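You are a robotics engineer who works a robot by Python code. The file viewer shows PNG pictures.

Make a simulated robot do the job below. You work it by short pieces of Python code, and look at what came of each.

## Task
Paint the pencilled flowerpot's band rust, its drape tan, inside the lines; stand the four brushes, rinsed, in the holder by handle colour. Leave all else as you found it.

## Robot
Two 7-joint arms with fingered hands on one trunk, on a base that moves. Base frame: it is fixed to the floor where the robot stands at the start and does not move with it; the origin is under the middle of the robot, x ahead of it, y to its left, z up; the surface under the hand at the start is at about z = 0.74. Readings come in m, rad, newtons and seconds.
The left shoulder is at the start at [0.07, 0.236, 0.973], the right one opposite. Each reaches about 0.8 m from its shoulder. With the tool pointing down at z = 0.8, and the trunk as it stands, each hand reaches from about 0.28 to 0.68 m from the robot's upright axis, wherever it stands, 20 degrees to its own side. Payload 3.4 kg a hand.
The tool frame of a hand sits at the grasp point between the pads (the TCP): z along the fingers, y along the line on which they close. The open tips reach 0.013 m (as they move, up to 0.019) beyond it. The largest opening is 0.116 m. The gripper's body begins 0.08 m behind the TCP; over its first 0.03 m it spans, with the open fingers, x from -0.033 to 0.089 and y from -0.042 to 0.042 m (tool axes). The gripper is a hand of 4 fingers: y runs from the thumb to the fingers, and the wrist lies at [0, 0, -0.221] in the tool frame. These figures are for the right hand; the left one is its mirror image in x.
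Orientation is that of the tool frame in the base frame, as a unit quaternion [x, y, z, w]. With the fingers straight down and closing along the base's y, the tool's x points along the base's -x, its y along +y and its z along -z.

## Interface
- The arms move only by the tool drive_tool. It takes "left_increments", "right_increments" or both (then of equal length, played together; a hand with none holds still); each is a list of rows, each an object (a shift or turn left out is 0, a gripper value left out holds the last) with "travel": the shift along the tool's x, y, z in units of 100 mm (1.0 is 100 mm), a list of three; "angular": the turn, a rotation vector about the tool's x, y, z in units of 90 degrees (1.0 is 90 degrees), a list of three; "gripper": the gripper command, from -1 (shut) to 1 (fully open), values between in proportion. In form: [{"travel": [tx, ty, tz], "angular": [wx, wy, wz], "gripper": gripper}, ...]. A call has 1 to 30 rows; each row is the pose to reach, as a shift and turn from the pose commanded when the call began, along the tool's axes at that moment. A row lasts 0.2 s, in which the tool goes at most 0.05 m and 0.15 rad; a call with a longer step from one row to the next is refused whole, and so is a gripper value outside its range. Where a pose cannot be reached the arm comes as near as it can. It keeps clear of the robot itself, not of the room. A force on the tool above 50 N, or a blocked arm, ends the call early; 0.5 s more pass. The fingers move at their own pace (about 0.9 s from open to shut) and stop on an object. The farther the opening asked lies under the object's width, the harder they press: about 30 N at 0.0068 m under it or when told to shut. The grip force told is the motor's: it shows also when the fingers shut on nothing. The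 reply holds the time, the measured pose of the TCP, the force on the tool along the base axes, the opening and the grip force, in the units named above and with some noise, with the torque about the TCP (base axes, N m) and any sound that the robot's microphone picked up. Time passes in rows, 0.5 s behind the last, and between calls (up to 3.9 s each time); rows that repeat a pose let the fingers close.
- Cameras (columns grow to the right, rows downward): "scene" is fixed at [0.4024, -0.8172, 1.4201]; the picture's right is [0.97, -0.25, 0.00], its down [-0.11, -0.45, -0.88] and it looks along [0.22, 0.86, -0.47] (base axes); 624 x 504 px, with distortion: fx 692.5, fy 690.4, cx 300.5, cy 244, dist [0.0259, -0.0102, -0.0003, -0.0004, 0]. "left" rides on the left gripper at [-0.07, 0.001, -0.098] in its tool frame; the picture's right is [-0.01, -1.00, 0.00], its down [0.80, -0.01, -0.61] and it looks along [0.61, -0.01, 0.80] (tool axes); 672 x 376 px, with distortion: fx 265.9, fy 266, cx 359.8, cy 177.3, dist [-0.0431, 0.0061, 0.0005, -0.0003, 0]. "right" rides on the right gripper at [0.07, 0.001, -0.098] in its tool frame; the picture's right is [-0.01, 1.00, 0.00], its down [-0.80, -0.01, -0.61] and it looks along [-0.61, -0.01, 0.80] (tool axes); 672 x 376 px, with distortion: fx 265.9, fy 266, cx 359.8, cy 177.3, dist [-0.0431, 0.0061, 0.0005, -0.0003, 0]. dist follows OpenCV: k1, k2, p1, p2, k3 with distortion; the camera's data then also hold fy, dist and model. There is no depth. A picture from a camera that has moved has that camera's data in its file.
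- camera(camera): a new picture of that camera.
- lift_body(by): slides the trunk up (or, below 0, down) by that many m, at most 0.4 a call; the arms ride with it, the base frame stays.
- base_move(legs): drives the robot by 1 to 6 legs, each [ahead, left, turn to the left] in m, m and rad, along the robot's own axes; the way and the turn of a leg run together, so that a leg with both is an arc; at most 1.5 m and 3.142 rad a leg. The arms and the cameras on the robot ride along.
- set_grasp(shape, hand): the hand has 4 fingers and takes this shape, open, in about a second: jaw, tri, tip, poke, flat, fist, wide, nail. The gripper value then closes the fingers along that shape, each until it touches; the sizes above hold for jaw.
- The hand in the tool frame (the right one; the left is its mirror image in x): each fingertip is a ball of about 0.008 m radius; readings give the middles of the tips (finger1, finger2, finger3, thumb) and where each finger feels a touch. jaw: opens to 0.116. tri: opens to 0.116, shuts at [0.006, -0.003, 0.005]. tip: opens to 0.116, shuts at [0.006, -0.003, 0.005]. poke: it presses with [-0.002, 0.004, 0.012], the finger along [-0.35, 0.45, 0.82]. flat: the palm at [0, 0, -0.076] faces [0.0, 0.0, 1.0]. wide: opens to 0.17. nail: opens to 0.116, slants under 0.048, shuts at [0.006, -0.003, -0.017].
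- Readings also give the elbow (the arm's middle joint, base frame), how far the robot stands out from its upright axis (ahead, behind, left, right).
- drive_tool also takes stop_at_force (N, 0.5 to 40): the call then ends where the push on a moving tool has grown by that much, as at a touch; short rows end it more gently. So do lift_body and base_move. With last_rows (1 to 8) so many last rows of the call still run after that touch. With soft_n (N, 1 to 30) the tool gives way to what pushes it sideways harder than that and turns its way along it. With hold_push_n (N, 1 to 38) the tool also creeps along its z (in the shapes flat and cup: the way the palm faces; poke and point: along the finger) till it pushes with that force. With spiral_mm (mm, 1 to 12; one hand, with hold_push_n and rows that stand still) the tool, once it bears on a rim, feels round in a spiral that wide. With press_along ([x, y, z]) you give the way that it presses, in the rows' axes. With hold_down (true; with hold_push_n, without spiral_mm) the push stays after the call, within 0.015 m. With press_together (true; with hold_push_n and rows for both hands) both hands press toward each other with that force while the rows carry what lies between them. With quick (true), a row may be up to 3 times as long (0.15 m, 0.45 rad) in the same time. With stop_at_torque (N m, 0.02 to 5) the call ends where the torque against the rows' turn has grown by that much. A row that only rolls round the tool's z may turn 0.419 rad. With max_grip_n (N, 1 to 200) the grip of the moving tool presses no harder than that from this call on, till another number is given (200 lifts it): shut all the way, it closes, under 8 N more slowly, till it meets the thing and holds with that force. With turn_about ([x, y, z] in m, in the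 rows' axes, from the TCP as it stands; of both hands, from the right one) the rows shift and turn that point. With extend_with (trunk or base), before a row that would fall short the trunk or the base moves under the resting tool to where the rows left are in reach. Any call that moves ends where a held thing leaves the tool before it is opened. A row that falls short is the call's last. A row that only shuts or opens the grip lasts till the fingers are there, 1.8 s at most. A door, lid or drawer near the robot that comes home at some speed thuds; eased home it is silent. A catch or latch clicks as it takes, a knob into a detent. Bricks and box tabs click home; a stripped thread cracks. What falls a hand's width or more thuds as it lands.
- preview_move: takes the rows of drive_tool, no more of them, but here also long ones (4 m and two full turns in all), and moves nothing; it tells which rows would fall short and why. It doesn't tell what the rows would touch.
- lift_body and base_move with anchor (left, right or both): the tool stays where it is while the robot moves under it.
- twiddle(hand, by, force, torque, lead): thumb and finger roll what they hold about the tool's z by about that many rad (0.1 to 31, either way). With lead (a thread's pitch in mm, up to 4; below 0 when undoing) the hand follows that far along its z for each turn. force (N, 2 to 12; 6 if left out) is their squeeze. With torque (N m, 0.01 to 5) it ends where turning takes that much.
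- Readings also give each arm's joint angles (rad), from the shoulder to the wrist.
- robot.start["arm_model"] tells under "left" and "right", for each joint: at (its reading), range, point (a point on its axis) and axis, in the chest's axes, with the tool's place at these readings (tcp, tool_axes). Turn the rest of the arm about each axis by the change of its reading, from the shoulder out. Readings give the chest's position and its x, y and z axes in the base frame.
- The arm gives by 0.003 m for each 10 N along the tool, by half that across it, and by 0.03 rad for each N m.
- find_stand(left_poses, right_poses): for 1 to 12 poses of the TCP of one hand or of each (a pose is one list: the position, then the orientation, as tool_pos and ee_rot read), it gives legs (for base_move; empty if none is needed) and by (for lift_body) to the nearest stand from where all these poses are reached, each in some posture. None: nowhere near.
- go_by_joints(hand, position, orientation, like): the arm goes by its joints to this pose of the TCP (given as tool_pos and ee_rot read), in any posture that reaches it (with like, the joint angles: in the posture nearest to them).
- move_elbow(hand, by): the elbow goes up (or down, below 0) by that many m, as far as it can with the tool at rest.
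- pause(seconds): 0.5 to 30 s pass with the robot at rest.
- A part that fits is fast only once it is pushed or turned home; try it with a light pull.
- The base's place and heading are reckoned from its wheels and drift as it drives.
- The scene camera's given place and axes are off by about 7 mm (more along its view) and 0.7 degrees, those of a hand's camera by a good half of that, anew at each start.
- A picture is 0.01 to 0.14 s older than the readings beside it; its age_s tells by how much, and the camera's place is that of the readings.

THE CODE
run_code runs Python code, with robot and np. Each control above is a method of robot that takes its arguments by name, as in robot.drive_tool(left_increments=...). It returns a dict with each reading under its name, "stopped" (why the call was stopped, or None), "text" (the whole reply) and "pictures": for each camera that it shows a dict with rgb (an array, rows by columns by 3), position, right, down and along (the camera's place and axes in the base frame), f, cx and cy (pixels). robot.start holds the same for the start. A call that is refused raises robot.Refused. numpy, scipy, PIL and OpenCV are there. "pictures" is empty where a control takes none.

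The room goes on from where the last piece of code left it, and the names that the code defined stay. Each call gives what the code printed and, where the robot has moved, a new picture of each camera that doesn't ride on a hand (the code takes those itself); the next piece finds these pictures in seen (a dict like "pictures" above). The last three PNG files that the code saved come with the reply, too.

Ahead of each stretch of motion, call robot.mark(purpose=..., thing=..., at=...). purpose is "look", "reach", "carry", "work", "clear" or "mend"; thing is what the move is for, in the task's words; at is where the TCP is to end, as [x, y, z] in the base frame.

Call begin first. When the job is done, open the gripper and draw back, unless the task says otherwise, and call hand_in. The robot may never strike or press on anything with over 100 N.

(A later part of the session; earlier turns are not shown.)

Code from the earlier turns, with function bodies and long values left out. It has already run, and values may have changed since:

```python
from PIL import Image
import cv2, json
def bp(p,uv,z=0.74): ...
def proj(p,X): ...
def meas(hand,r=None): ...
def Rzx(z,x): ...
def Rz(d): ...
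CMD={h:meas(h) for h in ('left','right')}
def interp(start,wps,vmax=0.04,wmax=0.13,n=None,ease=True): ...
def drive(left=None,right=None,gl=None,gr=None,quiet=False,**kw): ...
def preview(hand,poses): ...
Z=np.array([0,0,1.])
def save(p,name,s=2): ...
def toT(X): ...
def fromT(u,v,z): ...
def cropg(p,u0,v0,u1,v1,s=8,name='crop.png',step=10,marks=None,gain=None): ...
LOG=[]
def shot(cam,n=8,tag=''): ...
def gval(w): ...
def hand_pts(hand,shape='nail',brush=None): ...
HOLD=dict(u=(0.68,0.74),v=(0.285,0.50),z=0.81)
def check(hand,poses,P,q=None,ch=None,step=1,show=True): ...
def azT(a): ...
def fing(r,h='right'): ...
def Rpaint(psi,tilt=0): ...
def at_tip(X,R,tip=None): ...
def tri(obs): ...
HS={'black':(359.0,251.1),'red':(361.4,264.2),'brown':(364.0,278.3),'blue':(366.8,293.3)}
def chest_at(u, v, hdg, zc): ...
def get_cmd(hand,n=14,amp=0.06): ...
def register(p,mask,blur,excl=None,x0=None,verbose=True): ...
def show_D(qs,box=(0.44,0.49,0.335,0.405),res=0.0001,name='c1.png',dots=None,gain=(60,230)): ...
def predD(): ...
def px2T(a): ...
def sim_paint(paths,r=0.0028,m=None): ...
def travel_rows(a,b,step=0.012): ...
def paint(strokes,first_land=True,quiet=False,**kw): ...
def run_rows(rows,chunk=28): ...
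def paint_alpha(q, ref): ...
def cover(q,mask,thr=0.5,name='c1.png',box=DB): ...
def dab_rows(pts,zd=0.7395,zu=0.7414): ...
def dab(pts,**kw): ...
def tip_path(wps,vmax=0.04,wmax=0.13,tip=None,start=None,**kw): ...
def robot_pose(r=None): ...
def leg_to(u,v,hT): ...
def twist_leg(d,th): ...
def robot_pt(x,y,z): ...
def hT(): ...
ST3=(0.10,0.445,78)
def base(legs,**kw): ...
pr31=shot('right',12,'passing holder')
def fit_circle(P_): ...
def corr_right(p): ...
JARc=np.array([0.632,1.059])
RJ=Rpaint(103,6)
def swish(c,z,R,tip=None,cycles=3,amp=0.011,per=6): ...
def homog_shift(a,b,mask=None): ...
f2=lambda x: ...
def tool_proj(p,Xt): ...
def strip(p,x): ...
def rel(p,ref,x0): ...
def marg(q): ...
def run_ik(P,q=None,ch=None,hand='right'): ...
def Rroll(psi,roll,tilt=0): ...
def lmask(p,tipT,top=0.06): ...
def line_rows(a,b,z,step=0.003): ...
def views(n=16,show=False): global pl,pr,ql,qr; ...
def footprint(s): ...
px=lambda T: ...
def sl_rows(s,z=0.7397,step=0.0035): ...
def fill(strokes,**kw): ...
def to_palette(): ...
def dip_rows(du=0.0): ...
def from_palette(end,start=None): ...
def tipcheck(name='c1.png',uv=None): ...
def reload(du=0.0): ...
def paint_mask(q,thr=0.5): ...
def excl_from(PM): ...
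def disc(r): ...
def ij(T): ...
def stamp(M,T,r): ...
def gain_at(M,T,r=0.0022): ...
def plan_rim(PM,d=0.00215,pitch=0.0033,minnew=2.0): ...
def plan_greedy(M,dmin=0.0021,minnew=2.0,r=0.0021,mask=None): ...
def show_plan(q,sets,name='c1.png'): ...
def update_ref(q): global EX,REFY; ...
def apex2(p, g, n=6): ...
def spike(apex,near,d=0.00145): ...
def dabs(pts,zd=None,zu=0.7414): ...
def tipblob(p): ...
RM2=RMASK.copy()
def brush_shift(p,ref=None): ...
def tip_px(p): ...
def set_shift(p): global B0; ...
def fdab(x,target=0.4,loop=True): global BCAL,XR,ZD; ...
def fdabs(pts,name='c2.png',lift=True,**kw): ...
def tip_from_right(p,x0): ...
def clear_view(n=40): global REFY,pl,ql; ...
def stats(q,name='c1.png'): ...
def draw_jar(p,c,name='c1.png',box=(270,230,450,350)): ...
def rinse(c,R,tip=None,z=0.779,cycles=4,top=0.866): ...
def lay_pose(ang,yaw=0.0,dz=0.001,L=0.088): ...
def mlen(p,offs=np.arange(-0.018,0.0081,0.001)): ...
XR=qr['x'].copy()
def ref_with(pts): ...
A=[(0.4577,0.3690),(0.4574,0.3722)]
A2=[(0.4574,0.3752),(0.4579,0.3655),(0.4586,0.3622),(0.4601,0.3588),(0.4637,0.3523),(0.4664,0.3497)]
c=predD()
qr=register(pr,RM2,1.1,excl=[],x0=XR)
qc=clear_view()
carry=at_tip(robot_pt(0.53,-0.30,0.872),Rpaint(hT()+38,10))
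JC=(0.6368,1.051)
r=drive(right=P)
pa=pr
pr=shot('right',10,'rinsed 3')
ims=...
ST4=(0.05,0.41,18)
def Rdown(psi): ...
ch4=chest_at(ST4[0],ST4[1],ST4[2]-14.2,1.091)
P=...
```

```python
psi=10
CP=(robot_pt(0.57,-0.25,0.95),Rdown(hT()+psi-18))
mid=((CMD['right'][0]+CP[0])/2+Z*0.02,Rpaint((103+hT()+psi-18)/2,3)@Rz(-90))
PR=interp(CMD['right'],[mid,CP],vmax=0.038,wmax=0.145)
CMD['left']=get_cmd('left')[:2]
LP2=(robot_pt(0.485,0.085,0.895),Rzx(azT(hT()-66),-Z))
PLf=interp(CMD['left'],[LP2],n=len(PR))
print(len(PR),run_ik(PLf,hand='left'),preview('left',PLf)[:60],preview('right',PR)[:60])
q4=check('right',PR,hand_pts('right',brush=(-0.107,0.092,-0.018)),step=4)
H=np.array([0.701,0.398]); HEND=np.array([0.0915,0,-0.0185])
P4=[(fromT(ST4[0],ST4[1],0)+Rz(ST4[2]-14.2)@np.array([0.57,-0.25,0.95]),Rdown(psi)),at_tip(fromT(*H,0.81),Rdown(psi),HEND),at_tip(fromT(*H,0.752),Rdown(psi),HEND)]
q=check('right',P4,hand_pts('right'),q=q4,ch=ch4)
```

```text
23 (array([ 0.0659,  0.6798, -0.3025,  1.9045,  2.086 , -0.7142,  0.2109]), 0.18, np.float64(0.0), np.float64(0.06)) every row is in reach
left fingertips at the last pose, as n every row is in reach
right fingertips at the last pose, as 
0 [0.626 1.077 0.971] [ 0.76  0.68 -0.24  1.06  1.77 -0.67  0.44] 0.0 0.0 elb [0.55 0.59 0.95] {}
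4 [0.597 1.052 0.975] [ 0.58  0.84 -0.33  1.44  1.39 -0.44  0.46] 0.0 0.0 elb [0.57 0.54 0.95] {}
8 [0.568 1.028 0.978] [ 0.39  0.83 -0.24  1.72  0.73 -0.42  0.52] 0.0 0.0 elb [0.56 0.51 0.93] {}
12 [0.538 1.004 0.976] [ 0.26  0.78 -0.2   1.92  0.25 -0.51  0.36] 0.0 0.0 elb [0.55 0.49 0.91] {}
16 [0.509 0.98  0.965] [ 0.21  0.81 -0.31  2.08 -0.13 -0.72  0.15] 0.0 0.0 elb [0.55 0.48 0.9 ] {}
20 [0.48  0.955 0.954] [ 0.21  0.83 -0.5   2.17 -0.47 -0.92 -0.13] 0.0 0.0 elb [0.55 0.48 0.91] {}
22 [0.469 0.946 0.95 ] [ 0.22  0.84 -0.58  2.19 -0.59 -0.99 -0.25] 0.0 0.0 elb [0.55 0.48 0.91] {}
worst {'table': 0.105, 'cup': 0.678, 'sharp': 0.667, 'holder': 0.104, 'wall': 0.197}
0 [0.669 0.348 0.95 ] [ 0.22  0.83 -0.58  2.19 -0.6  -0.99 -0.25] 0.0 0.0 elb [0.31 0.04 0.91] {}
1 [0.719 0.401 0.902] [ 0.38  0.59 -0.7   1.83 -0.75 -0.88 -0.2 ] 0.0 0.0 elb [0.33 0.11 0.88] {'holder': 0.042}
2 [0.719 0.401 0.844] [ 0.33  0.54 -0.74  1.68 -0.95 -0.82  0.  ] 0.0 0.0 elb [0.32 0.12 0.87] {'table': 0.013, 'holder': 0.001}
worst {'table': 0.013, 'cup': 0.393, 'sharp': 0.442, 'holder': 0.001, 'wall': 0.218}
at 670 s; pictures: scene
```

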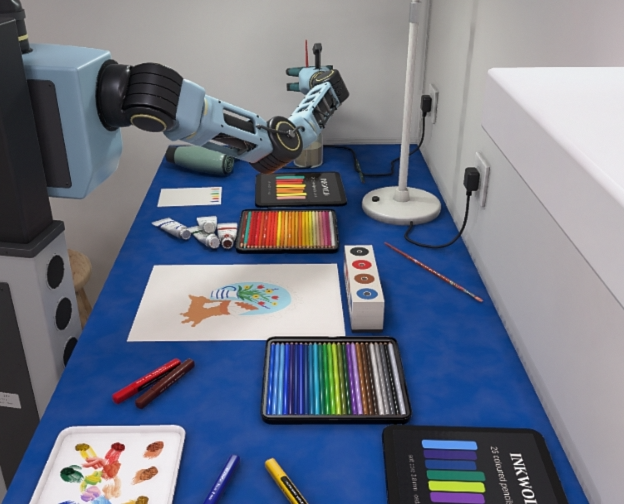

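```python
robot.mark(purpose='carry',thing='rinsed red brush to the red hole of the holder',at=[float(x) for x in P4[2][0]])
r=drive(right=PR,left=PLf); fing(r); assert not r['stopped']
r=base([twist_leg(*leg_to(*ST4))]); fing(r)
CMD['right']=get_cmd('right')[:2]
pl=shot('left',12,'holder view'); ps=shot('scene',12,'holder view'); pr=shot('right',6,'upside down'); save(pl,'l.png'); save(pr,'r.png')
print(HS,HOLD)
```

```text
t 675.2 stopped None
  left [0.3512 0.8765 0.8957] dp mm [ 1.9 -0.9  0.7] drot [-0.006  0.    -0.003] F [-0.3, -0.1, -0.4] w 0.1157 gf 0.2 q [0.051, 0.637, -0.267, 1.911, 2.025, -0.747, 0.25]
  right [0.6861 0.8029 0.9498] dp mm [-0.6  0.4 -0.2] drot [0.004 0.005 0.003] F [0.2, 0.2, 0.0] w 0.0034 gf 7.4 q [0.241, 0.878, -0.607, 2.201, -0.592, -1.005, -0.209]
  w 0.0034 gf 7.4 meanF None 
  tips [[0.019, 0.009, -0.0181], [-0.0193, 0.009, -0.018], [-0.0193, -0.0087, -0.0179], [0.0184, -0.0092, -0.0188]] 
  touch [[0.0193, 0.004, -0.0177], [-0.0183, 0.004, -0.0175], [-0.0188, -0.0042, -0.0166], [0.0193, -0.0031, -0.0178]]
t 678.4 stopped None
  left [0.6235 0.5123 0.8954] dp mm [1.1 5.9 0.4] drot [-0.003  0.007  0.002] F [-0.5, -0.2, -0.8] w 0.1157 gf 0.0 q [0.049, 0.637, -0.265, 1.909, 2.028, -0.75, 0.246]
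  right [0.7368 0.1859 0.9487] dp mm [ 2.5  6.6 -1.3] drot [ 0.004 -0.     0.012] F [0.3, -0.1, 0.3] w 0.0036 gf 7.3 q [0.241, 0.878, -0.607, 2.199, -0.593, -1.004, -0.208]
robot T [0.0476 0.4065 0.    ] heading 18.840958140559668 [0.1484, 0.3866, 1.0921]
  w 0.0036 gf 7.3 meanF None 
  tips [[0.019, 0.009, -0.0181], [-0.0193, 0.009, -0.018], [-0.0193, -0.0087, -0.0179], [0.0184, -0.0092, -0.0188]] 
  touch [[0.0179, 0.0035, -0.018], [-0.0203, 0.0038, -0.0182], [-0.0197, -0.0029, -0.0178], [0.0185, -0.0024, -0.0179]]
{'black': (359.0, 251.1), 'red': (361.4, 264.2), 'brown': (364.0, 278.3), 'blue': (366.8, 293.3)} {'u': (0.68, 0.74), 'v': (0.285, 0.5), 'z': 0.81}
at 678 s; pictures: scene, l.png, r.png
```

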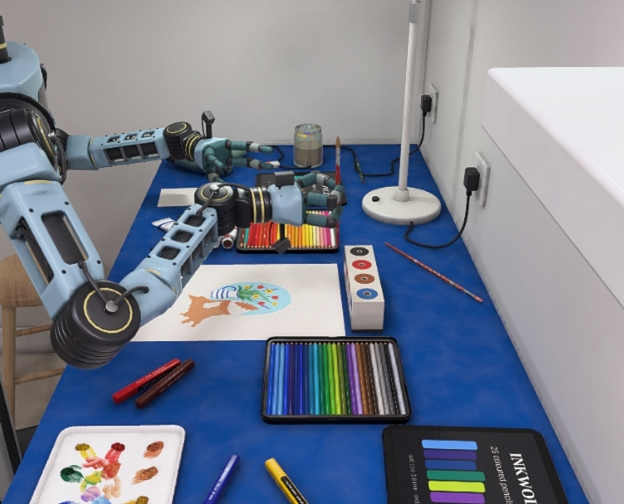

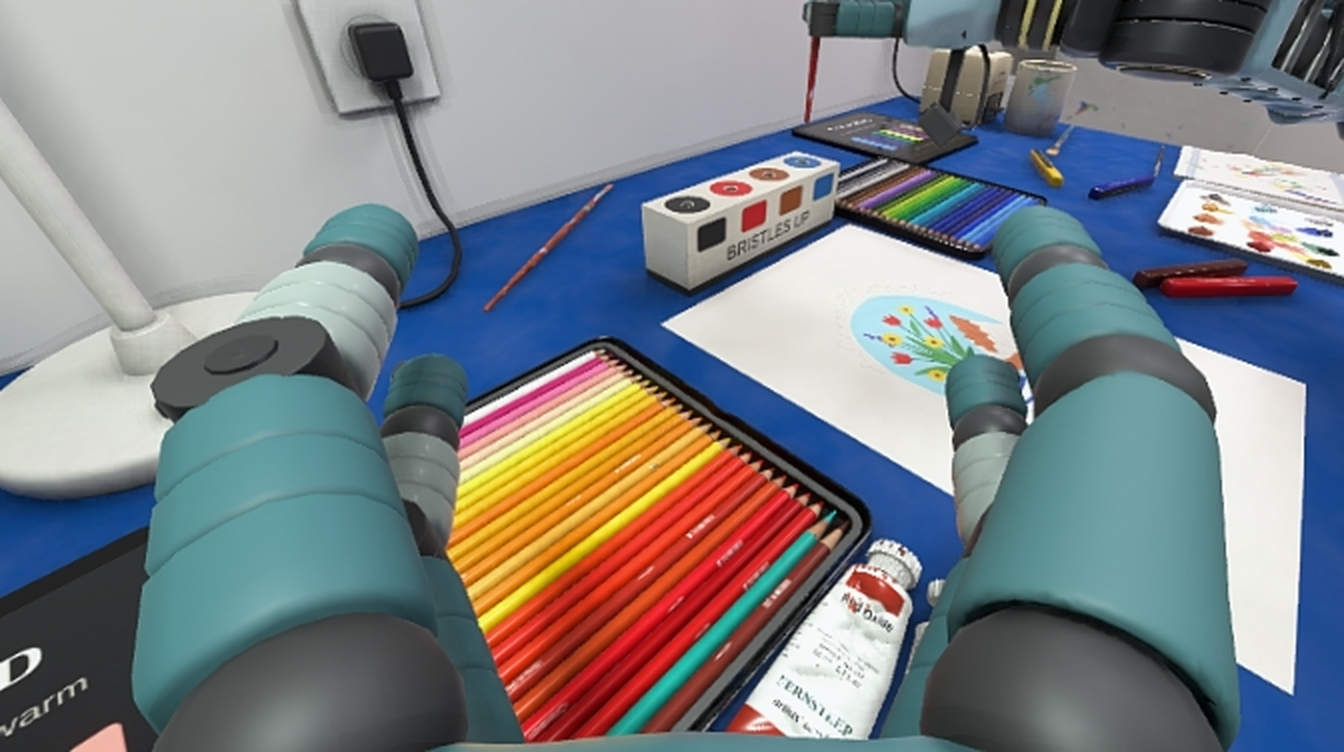

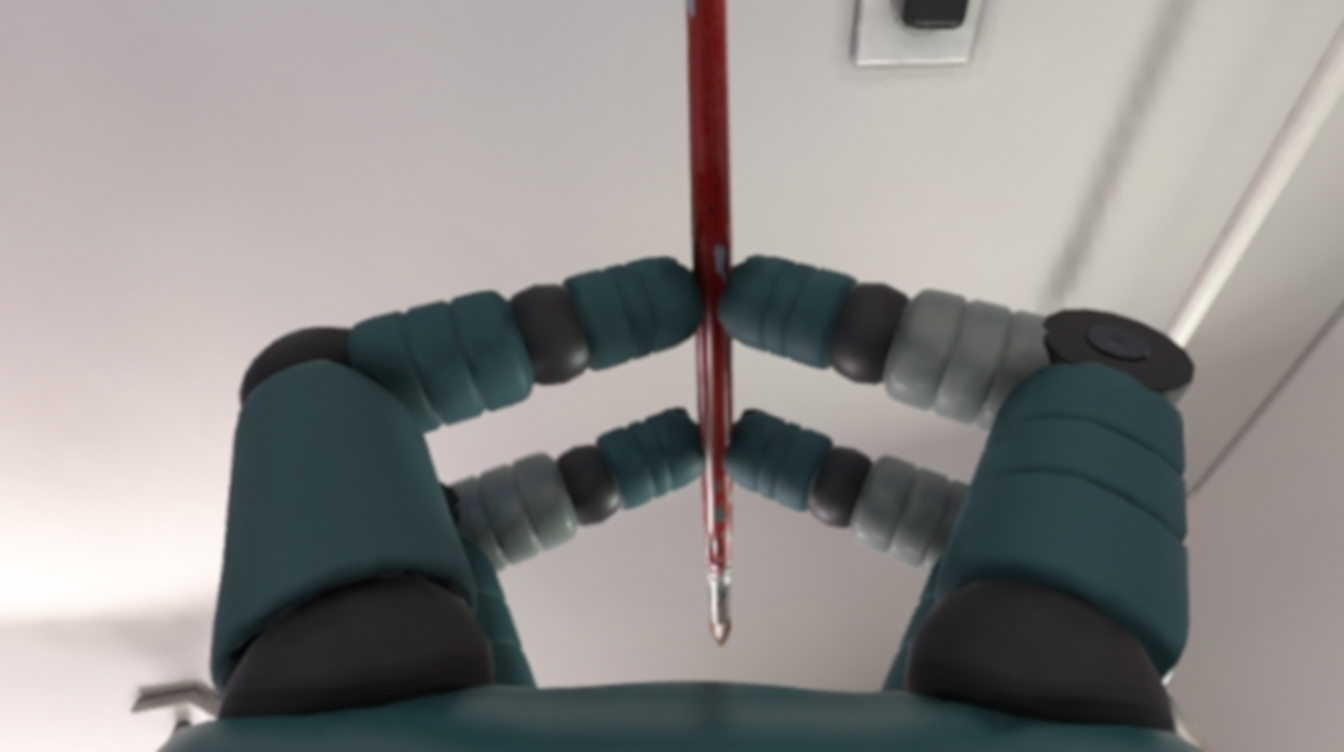

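```python
cropg(pl,315,45,430,115,s=12,name='c1.png',step=10); cropg(ps,325,195,390,305,s=9,name='c2.png',step=10)
def ring_centre(p,g,rad,ry=None):
    # centroid of everything that is not the pale top inside an ellipse round the guess
    g=np.array(g,float); f=p['rgbf']; ry=ry or rad
    for _ in range(4):
        r,c=np.mgrid[int(g[1])-15:int(g[1])+16,int(g[0])-20:int(g[0])+21]; a=f[r,c].min(-1)
        m=(((c-g[0])/rad)**2+((r-g[1])/ry)**2)<=1; bg=np.percentile(a[m],92); fg=np.percentile(a[m],20); w=np.clip((bg-a)/(bg-fg),0,1)*m
        g=np.array([(w*c).sum(),(w*r).sum()])/w.sum()
    return g
HL={k:ring_centre(pl,g,12.5,6) for k,g in dict(black=(343.5,102),red=(365,94),brown=(384,87),blue=(401,80.5)).items()}
for k in HL: print(k,np.round(HL[k],2),toT(bp(pl,HL[k],0.803)),toT(bp(ps,HS[k],0.803)))
p,R=meas('right'); print('end by arm',toT(p+R@HEND),proj(pl,p+R@HEND),proj(ps,p+R@HEND))
```

```text
black [343.28 101.92] [0.71   0.4407 0.803 ] [0.7005 0.4488 0.803 ]
red [364.96  93.9 ] [0.71   0.3895 0.803 ] [0.7011 0.3988 0.803 ]
brown [383.86  86.81] [0.7105 0.3379 0.803 ] [0.7017 0.3486 0.803 ]
blue [403.23  76.91] [0.7214 0.2625 0.803 ] [0.7024 0.299  0.803 ]
end by arm [0.6505 0.3576 0.8572] [408.394   64.1457] [335.1685 248.6057]
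at 678 s; pictures: c1.png, c2.png
```

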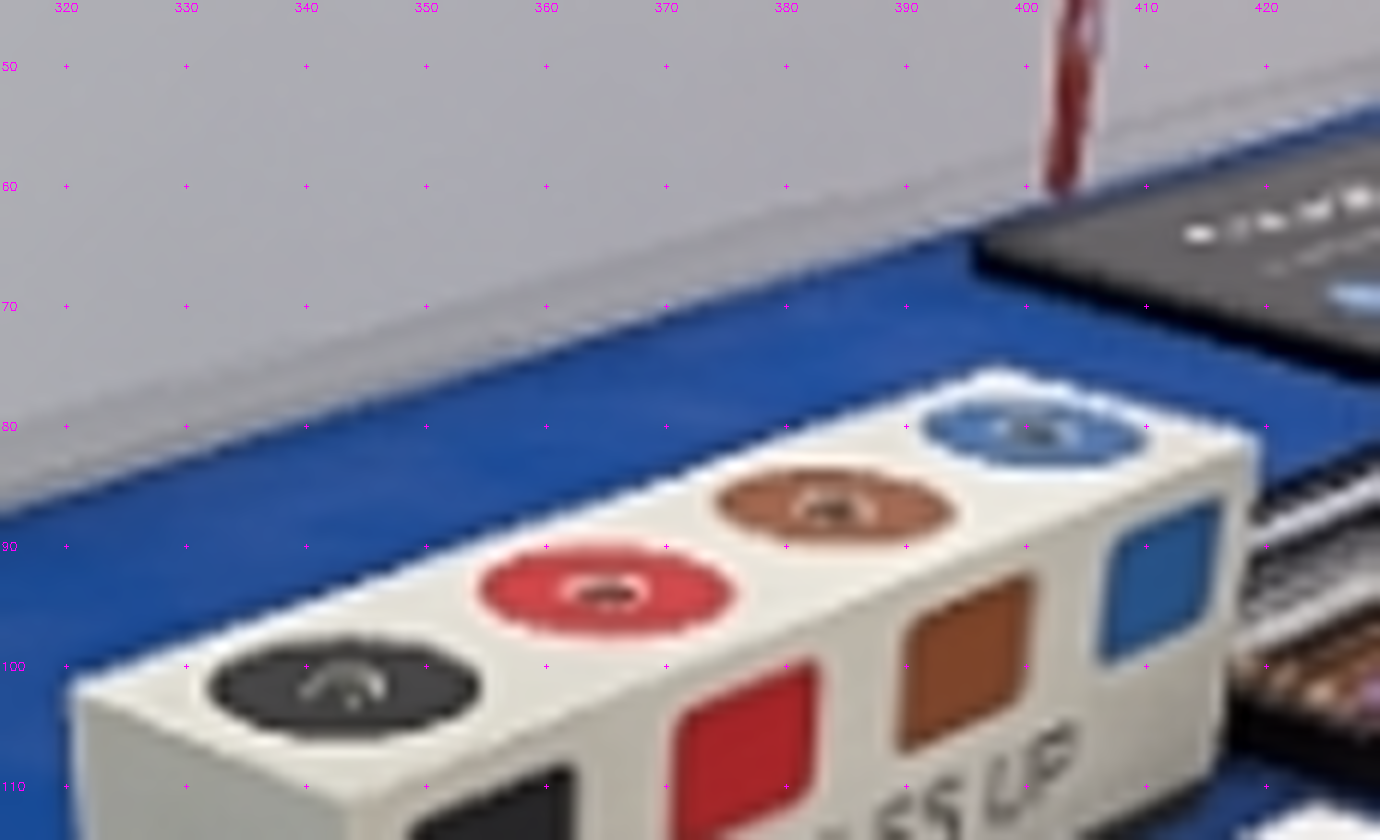

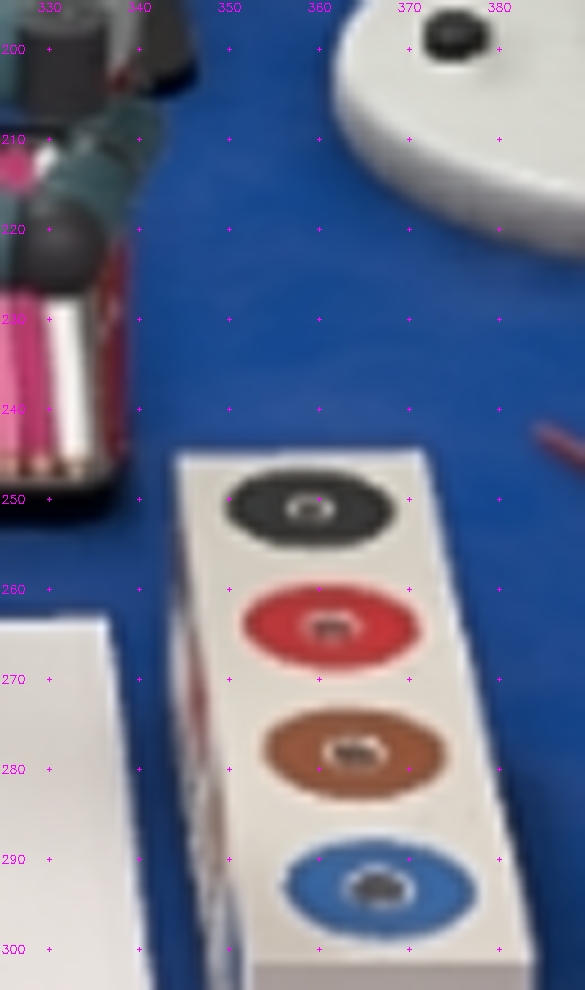

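```python
HL['blue']=np.array([400.6,80.6])
def hole_from(endL,endS,k,E):
    offL=np.array(endL)-np.ravel(proj(pl,E)); offS=np.array(endS)-np.ravel(proj(ps,E))
    X,e=tri([(pl,HL[k]-offL),(ps,np.array(HS[k])-offS)]); print('hole',toT(X),e); return X
p,R=CMD['right']; Hx=hole_from((402.9,60.7),(337.6,246.0),'red',p+R@HEND)
RH=Rdown(10); Ht=toT(Hx)
P=tip_path([((Ht[0]-0.008,Ht[1]-0.005,Ht[2]+0.03),RH),((Ht[0],Ht[1],Ht[2]+0.010),RH)],tip=HEND,vmax=0.022)
print(len(P),preview('right',P)[:30]); r=drive(right=P+P[-1:])
def both(tag=''):
    global pl,ps
    pl=shot('left',16,tag); ps=shot('scene',16,tag)
    def cr(p,c,w,h,s):
        u0,v0=int(c[0])-w,int(c[1])-h; a=cv2.resize(np.clip(p['rgbf'][v0:v0+h+10,u0:u0+2*w],0,255).astype(np.uint8),None,fx=s,fy=s,interpolation=cv2.INTER_CUBIC)
        for x in range((u0//5+1)*5,u0+2*w,5):
            cv2.putText(a,str(x),(int((x-u0+.5)*s)-14,12),0,0.45,(0,255,0),1); cv2.line(a,(int((x-u0+.5)*s),14),(int((x-u0+.5)*s),24),(0,255,0),1)
        for y in range((v0//5+1)*5,v0+h+10,5):
            cv2.putText(a,str(y),(0,int((y-v0+.5)*s)-3),0,0.45,(0,255,0),1); cv2.line(a,(0,int((y-v0+.5)*s)),(40,int((y-v0+.5)*s)),(0,255,0),1)
        return a
    Image.fromarray(np.hstack([cr(pl,HL[KEY],18,32,20),cr(ps,HS[KEY],18,32,20)])).save('c1.png')
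KEY='red'; both('red hover')
```

```text
hole [0.6965 0.3914 0.8027] [array([-0.2, -0.1]), array([-0.1,  0.1])]
5 every row is in reach
right fi
t 680.0 stopped None
  right [0.7893 0.2067 0.9042] dp mm [-0.4 -0.6 -0. ] drot [-0.004 -0.001 -0.005] F [0.2, 0.2, -0.3] w 0.0036 gf 6.8 q [0.353, 0.661, -0.695, 1.89, -0.735, -0.913, -0.173]
at 680 s; pictures: scene, c1.png
```

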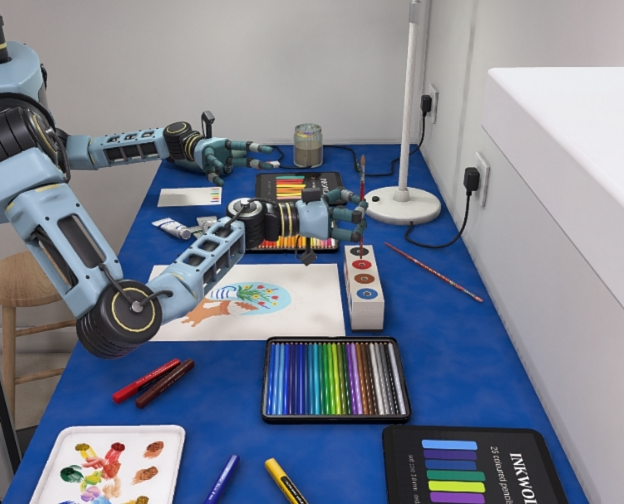

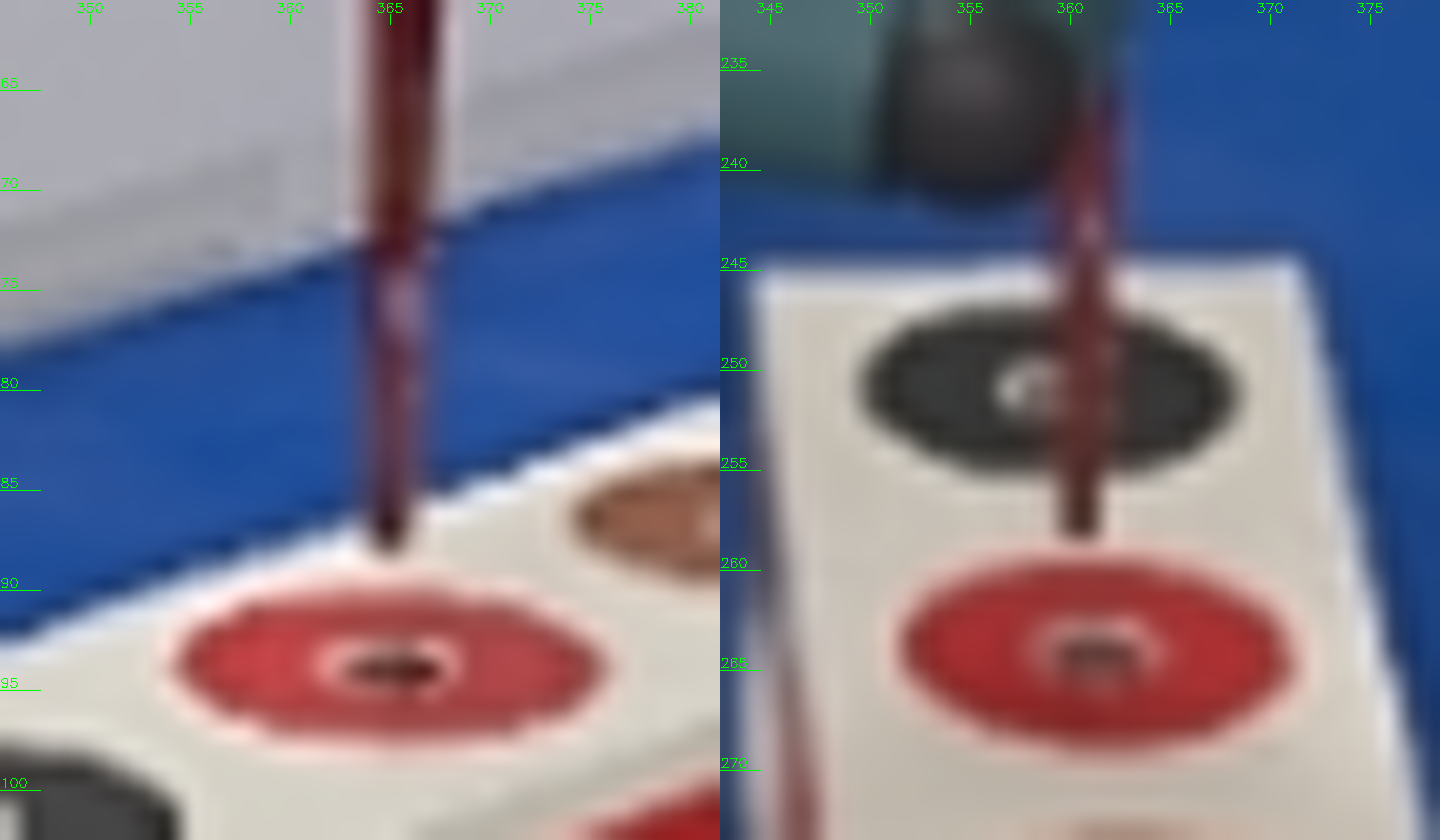

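```python
p,R=CMD['right']; Hx=hole_from((365.0,88.0),(360.55,258.4),'red',p+R@HEND); print('now',toT(p+R@HEND))
Ht=toT(Hx)
P=[at_tip(fromT(Ht[0],Ht[1],Ht[2]+dz),RH,HEND) for dz in (0.007,0.004,0.002,0,-0.002,-0.005,-0.009,-0.014,-0.019)]
r=drive(right=P,stop_at_force=2.0); fing(r); both('red in')
```

```text
hole [0.6982 0.3893 0.8018] [array([-0.1, -0.1]), array([-0.1,  0.1])]
now [0.6965 0.3914 0.8127]
t 682.3 stopped None
  right [0.7904 0.2048 0.8761] dp mm [-0.4  0.1  1.8] drot [-0.003  0.    -0.   ] F [-0.3, 0.4, 0.0] w 0.0036 gf 6.7 q [0.318, 0.641, -0.702, 1.819, -0.831, -0.867, -0.084]
  w 0.0036 gf 6.7 meanF None 
  tips [[0.019, 0.009, -0.0181], [-0.0193, 0.009, -0.018], [-0.0193, -0.0087, -0.0179], [0.0184, -0.0092, -0.0188]] 
  touch [[0.0179, 0.0036, -0.0183], [-0.0196, 0.0045, -0.0178], [-0.0194, -0.0031, -0.0182], [0.0199, -0.0022, -0.0179]]
at 682 s; pictures: scene, c1.png
```

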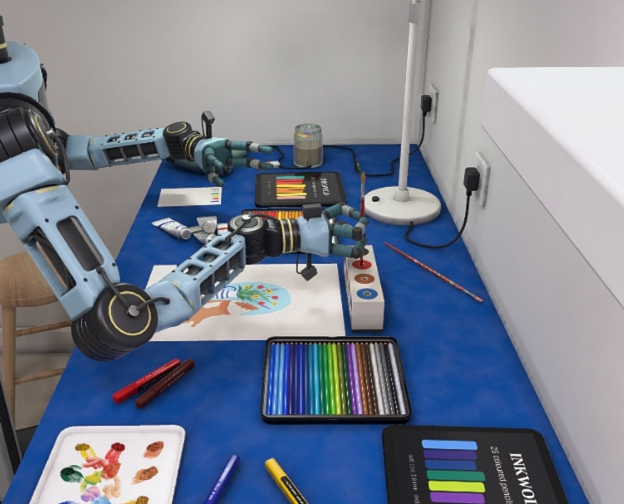

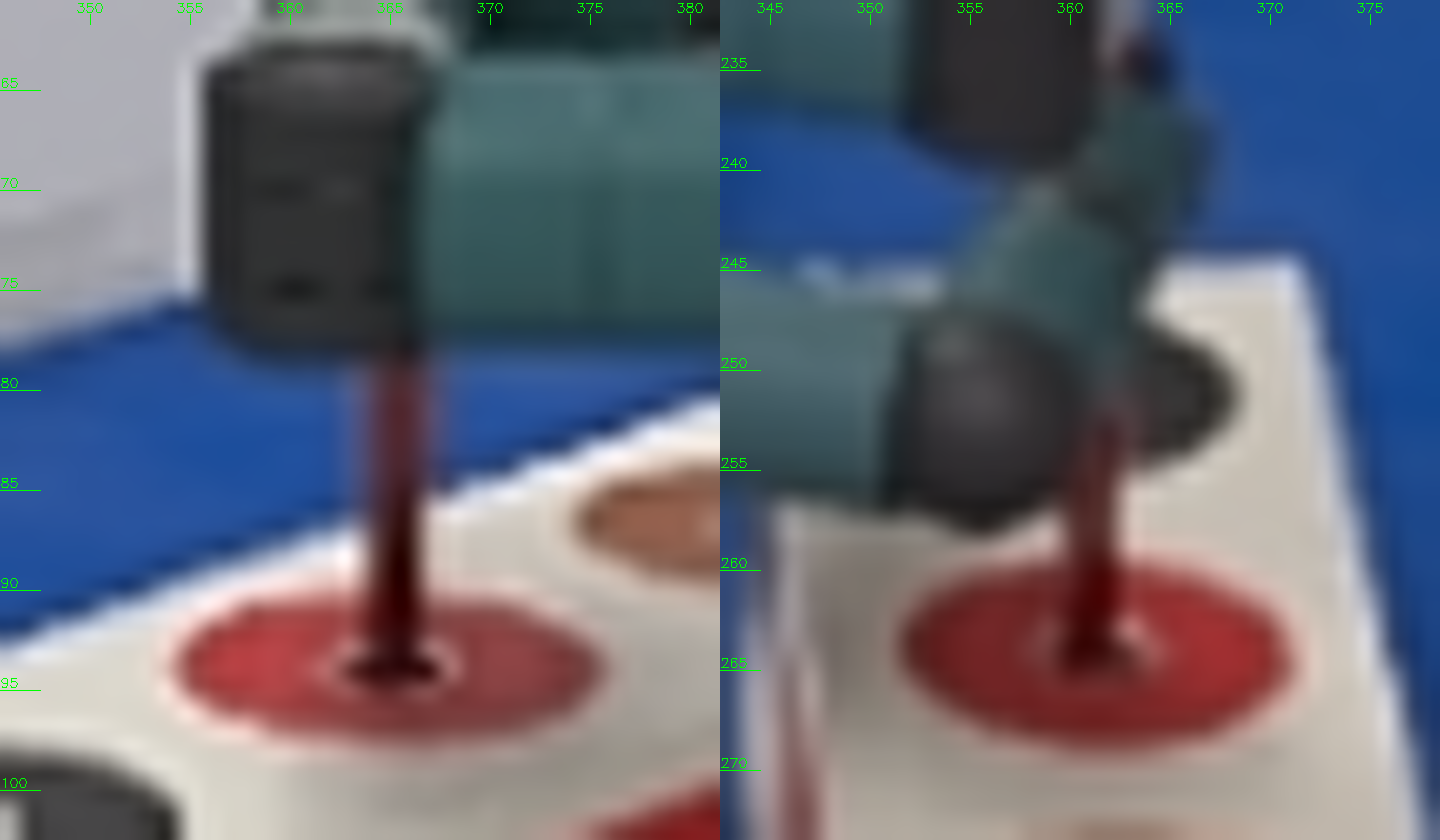

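```python
P=[at_tip(fromT(Ht[0]+0.0003,Ht[1],Ht[2]+dz),RH,HEND) for dz in (-0.024,-0.029,-0.034,-0.039,-0.043,-0.047,-0.050,-0.052,-0.052,-0.052)]
r=drive(right=P,stop_at_force=2.5); fing(r); pl=shot('left',8,'red deep'); cropg(pl,310,20,450,150,s=7,name='c1.png',step=20)
```

```text
t 684.4 stopped None
  right [0.791  0.2059 0.8433] dp mm [-0.1  1.2  2. ] drot [-0.004  0.    -0.002] F [-0.2, 0.8, 0.2] w 0.0036 gf 7.4 q [0.293, 0.602, -0.717, 1.721, -0.949, -0.829, 0.023]
  w 0.0036 gf 7.4 meanF [0.25, 0.12, 0.1] 
  tips [[0.019, 0.009, -0.0181], [-0.0193, 0.009, -0.018], [-0.0193, -0.0087, -0.0179], [0.0184, -0.0092, -0.0188]] 
  touch [[0.0181, 0.0036, -0.0184], [-0.0191, 0.0036, -0.0175], [-0.0188, -0.0025, -0.0176], [0.0187, -0.0023, -0.0184]]
at 684 s; pictures: scene, c1.png
```

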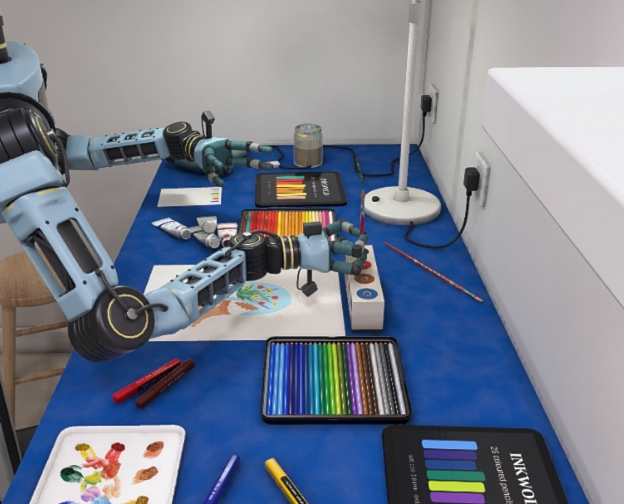

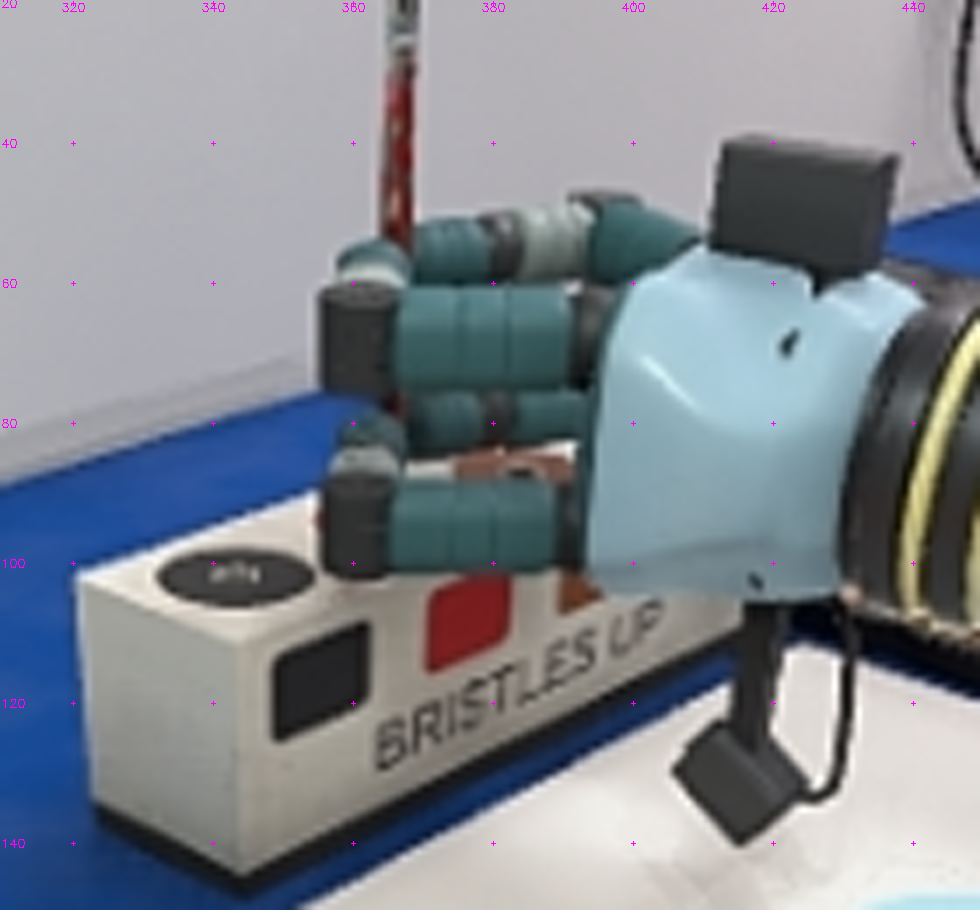

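```python
p,R=CMD['right']; back=lambda d,z:(p-R[:,2]*d+Z*z,R)
robot.mark(purpose='clear',thing='red brush, standing in the holder',at=[float(x) for x in back(0.075,0.045)[0]])
r=drive(right=[(p,R),(p,R),back(0.010,0.001),back(0.028,0.004),back(0.05,0.015),back(0.075,0.045)],gr=gval(0.026)); print(r['text'][-150:])
pl=shot('left',16,'red stands'); ps=shot('scene',16,'red stands'); cropg(pl,220,0,440,170,s=6,name='c1.png',step=20); cropg(ps,330,180,500,330,s=7,name='c2.png',step=20)
```

```text
t 687.1 stopped None
  right [0.7154 0.2083 0.8861] dp mm [-0.9 -1.9 -0.2] drot [-0.004  0.004 -0.002] F [0.6, -0.4, 0.7] w 0.0248 gf 0.0 q [0.131, 0.75, -0.695, 2.112, -0.864, -1.018, -0.108]
0.263, 0.467, 0.484]
chest position: [0.1482, 0.3866, 1.0922]
chest axes: [[0.9965, 0.084, -0.0019], [-0.084, 0.9965, -0.0001], [0.0019, 0.0002, 1.0]]
at 687 s; pictures: scene, c1.png, c2.png
```

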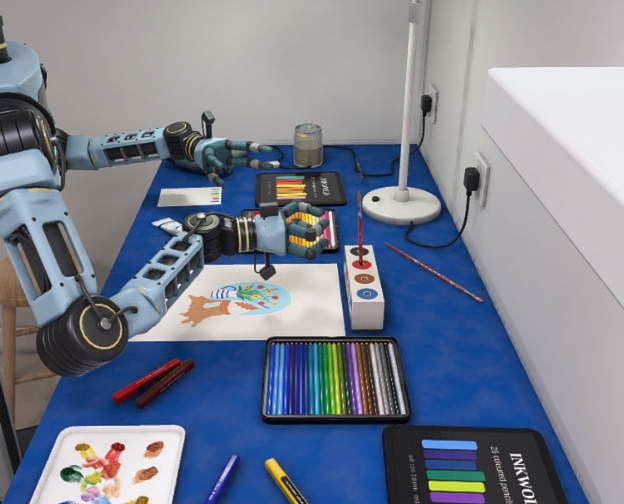

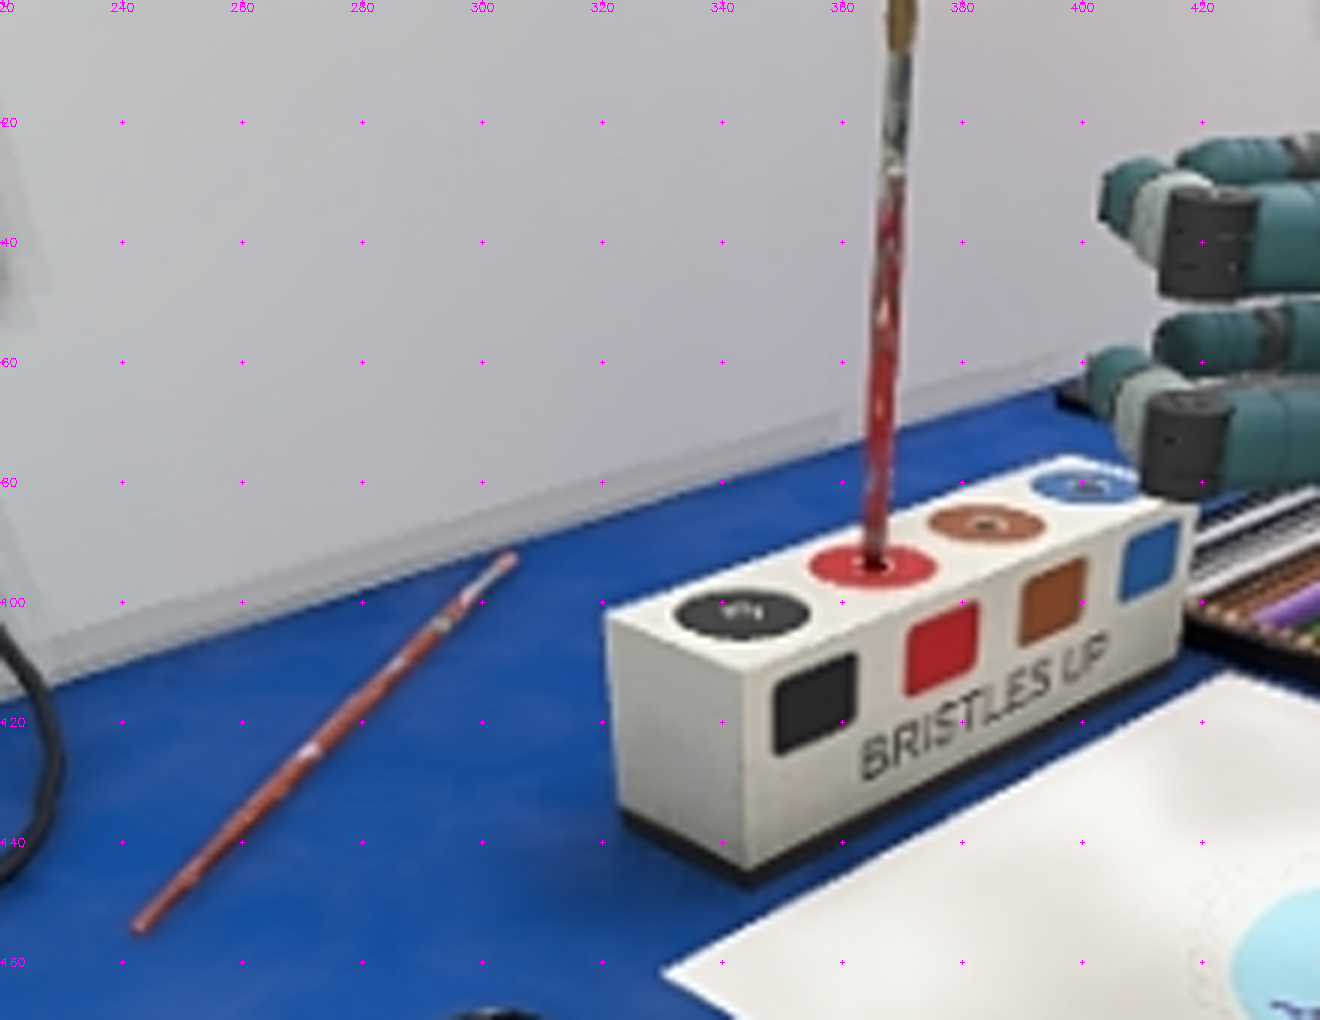

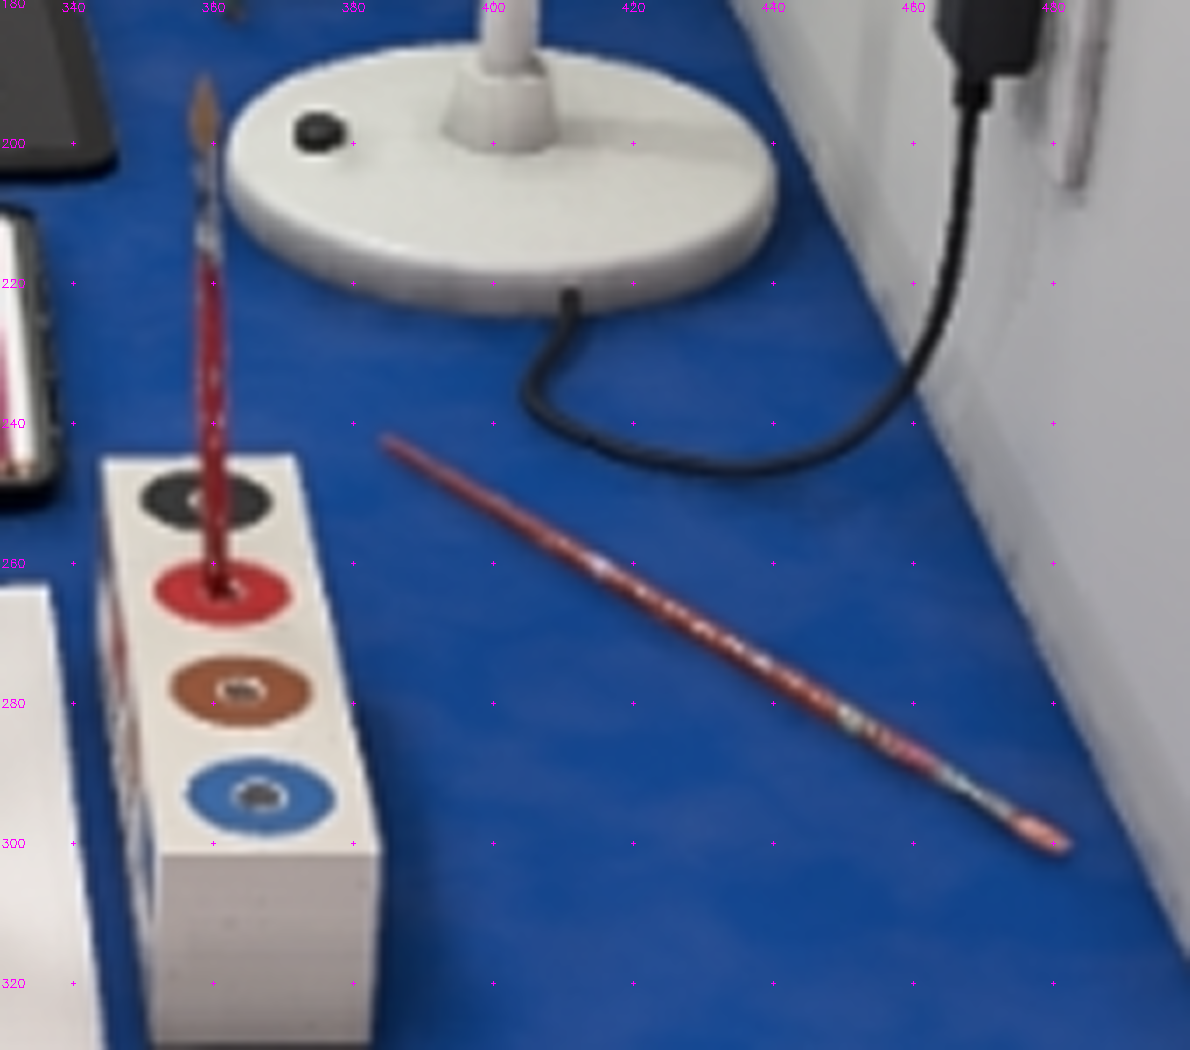

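```python
for uv in ((384,242),(482.5,300.3),(474,296.5)): print('scene',toT(bp(ps,uv,0.744)))
for uv in ((242,154.5),(306,92)): print('left',toT(bp(pl,uv,0.7465)))
for uv,z in (((404.5,235),0.743),((420,245),0.743),((440,246),0.745),((411,222),0.75),((400,224.5),0.74),((362,205),0.755),((441,205),0.755)): print(uv,toT(bp(ps,uv,z)))
for p in LOG[:20]:
    r=p['read']
    if p['cam']=='right': print(p['tag'],r['time'],np.round(r['right_tool_pos'][2],4),r['right_gripper_width'],r['right_grasp_force'],'tips',[(t[1],t[2]) for t in r['right_fingertips']],'touch',r.get('right_touch') and [t and (t[1],t[2]) for t in r['right_touch']])
ims=[cv2.resize(np.clip(LOG[i]['rgbf'][100:260,300:410]*1.4,0,255).astype(np.uint8),None,fx=3,fy=3,interpolation=cv2.INTER_CUBIC) for i in (2,3,9,10,14)]
Image.fromarray(np.hstack(ims)).save('c1.png')
```

```text
scene [0.7666 0.5985 0.744 ]
scene [0.9204 0.37   0.744 ]
scene [0.9079 0.3829 0.744 ]
left [0.773  0.5945 0.7465]
left [0.9201 0.3604 0.7465]
(404.5, 235) [0.8144 0.6329 0.743 ]
(420, 245) [0.8406 0.5868 0.743 ]
(440, 246) [0.8807 0.5785 0.745 ]
(411, 222) [0.8348 0.6825 0.75  ]
(400, 224.5) [0.8122 0.6903 0.74  ]
(362, 205) [0.7328 0.7621 0.755 ]
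(441, 205) [0.9147 0.7619 0.755 ]
hover red 9.0 0.7869 0.0185 0.1 tips [(0.0147, -0.0203), (0.0141, -0.0191), (-0.0155, -0.0204), (-0.0148, -0.0184)] touch None
low red 10.6 0.7367 0.0199 0.1 tips [(0.0179, -0.0169), (0.0184, -0.017), (-0.018, -0.0172), (-0.0173, -0.0189)] touch None
shut red 14.7 0.7308 0.0017 4.6 tips [(0.0087, -0.0184), (0.0075, -0.0179), (-0.0079, -0.0184), (-0.008, -0.0172)] touch [(0.0025, -0.0152), (0.0026, -0.015), (-0.0031, -0.0155), (-0.0023, -0.0143)]
lift red 16.3 0.7617 0.0001 5.1 tips [(0.0056, -0.0189), (0.0071, -0.0176), (-0.0068, -0.0178), (-0.0056, -0.0188)] touch [None, (0.0035, -0.0111), (-0.0032, -0.0114), None]
handover red 22.8 0.8899 0.0001 5.0 tips [(0.0052, -0.0182), (0.0055, -0.0192), (-0.0053, -0.0194), (-0.0054, -0.0177)] touch None
hover red 2 27.3 0.7667 0.0174 0.0 tips [(0.017, -0.0167), (0.0164, -0.0174), (-0.0166, -0.0175), (-0.017, -0.0166)] touch None
shut red 2 31.4 0.7301 0.0028 4.9 tips [(0.0081, -0.0189), (0.0073, -0.0173), (-0.0073, -0.0199), (-0.0079, -0.0192)] touch [(0.0028, -0.0152), (0.0028, -0.0153), (-0.0029, -0.0156), (-0.0031, -0.015)]
shut red 3 32.6 0.7301 0.0028 4.9 tips [(0.0081, -0.0189), (0.0073, -0.0173), (-0.0073, -0.0199), (-0.0079, -0.0192)] touch [(0.0028, -0.0155), (0.0025, -0.0137), (-0.0015, -0.0157), (-0.003, -0.0163)]
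lift a 33.8 0.735 0.0002 11.1 tips [(0.0076, -0.019), (0.0073, -0.0177), (-0.0073, -0.0199), (-0.0063, -0.0189)] touch [(0.0032, -0.012), (0.0029, -0.0104), (-0.0026, -0.0099), (-0.0035, -0.0119)]
lift b 34.8 0.7349 0.0002 14.9 tips [(0.0076, -0.019), (0.0073, -0.0177), (-0.0059, -0.0194), (-0.0063, -0.0189)] touch [(0.0021, -0.0113), (0.0026, -0.0103), (-0.004, -0.0109), (-0.0031, -0.0114)]
lift b 34.8 0.7349 0.0002 14.9 tips [(0.0076, -0.019), (0.0073, -0.0177), (-0.0059, -0.0194), (-0.0063, -0.0189)] touch [(0.0021, -0.0113), (0.0026, -0.0103), (-0.004, -0.0109), (-0.0031, -0.0114)]
lift c 46.8 0.7349 0.0002 14.9 tips [(0.0076, -0.019), (0.0073, -0.0177), (-0.0059, -0.0194), (-0.0063, -0.0189)] touch [(0.0029, -0.0102), (0.0029, -0.0105), (-0.0035, -0.0111), (-0.0026, -0.0114)]
rest 48.9 0.7423 0.0002 14.8 tips [(0.0051, -0.0191), (0.0073, -0.0177), (-0.0059, -0.0194), (-0.0049, -0.0184)] touch [None, (0.0041, -0.0096), (-0.0018, -0.0111), None]
rest open 50.3 0.7418 0.0151 0.1 tips [(0.0162, -0.0172), (0.0152, -0.0172), (-0.0161, -0.0169), (-0.0154, -0.0171)] touch None
regrip open 51.6 0.7367 0.0158 0.1 tips [(0.0162, -0.0172), (0.0155, -0.0166), (-0.0161, -0.0169), (-0.0154, -0.0171)] touch None
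at 687 s; pictures: c1.png
```

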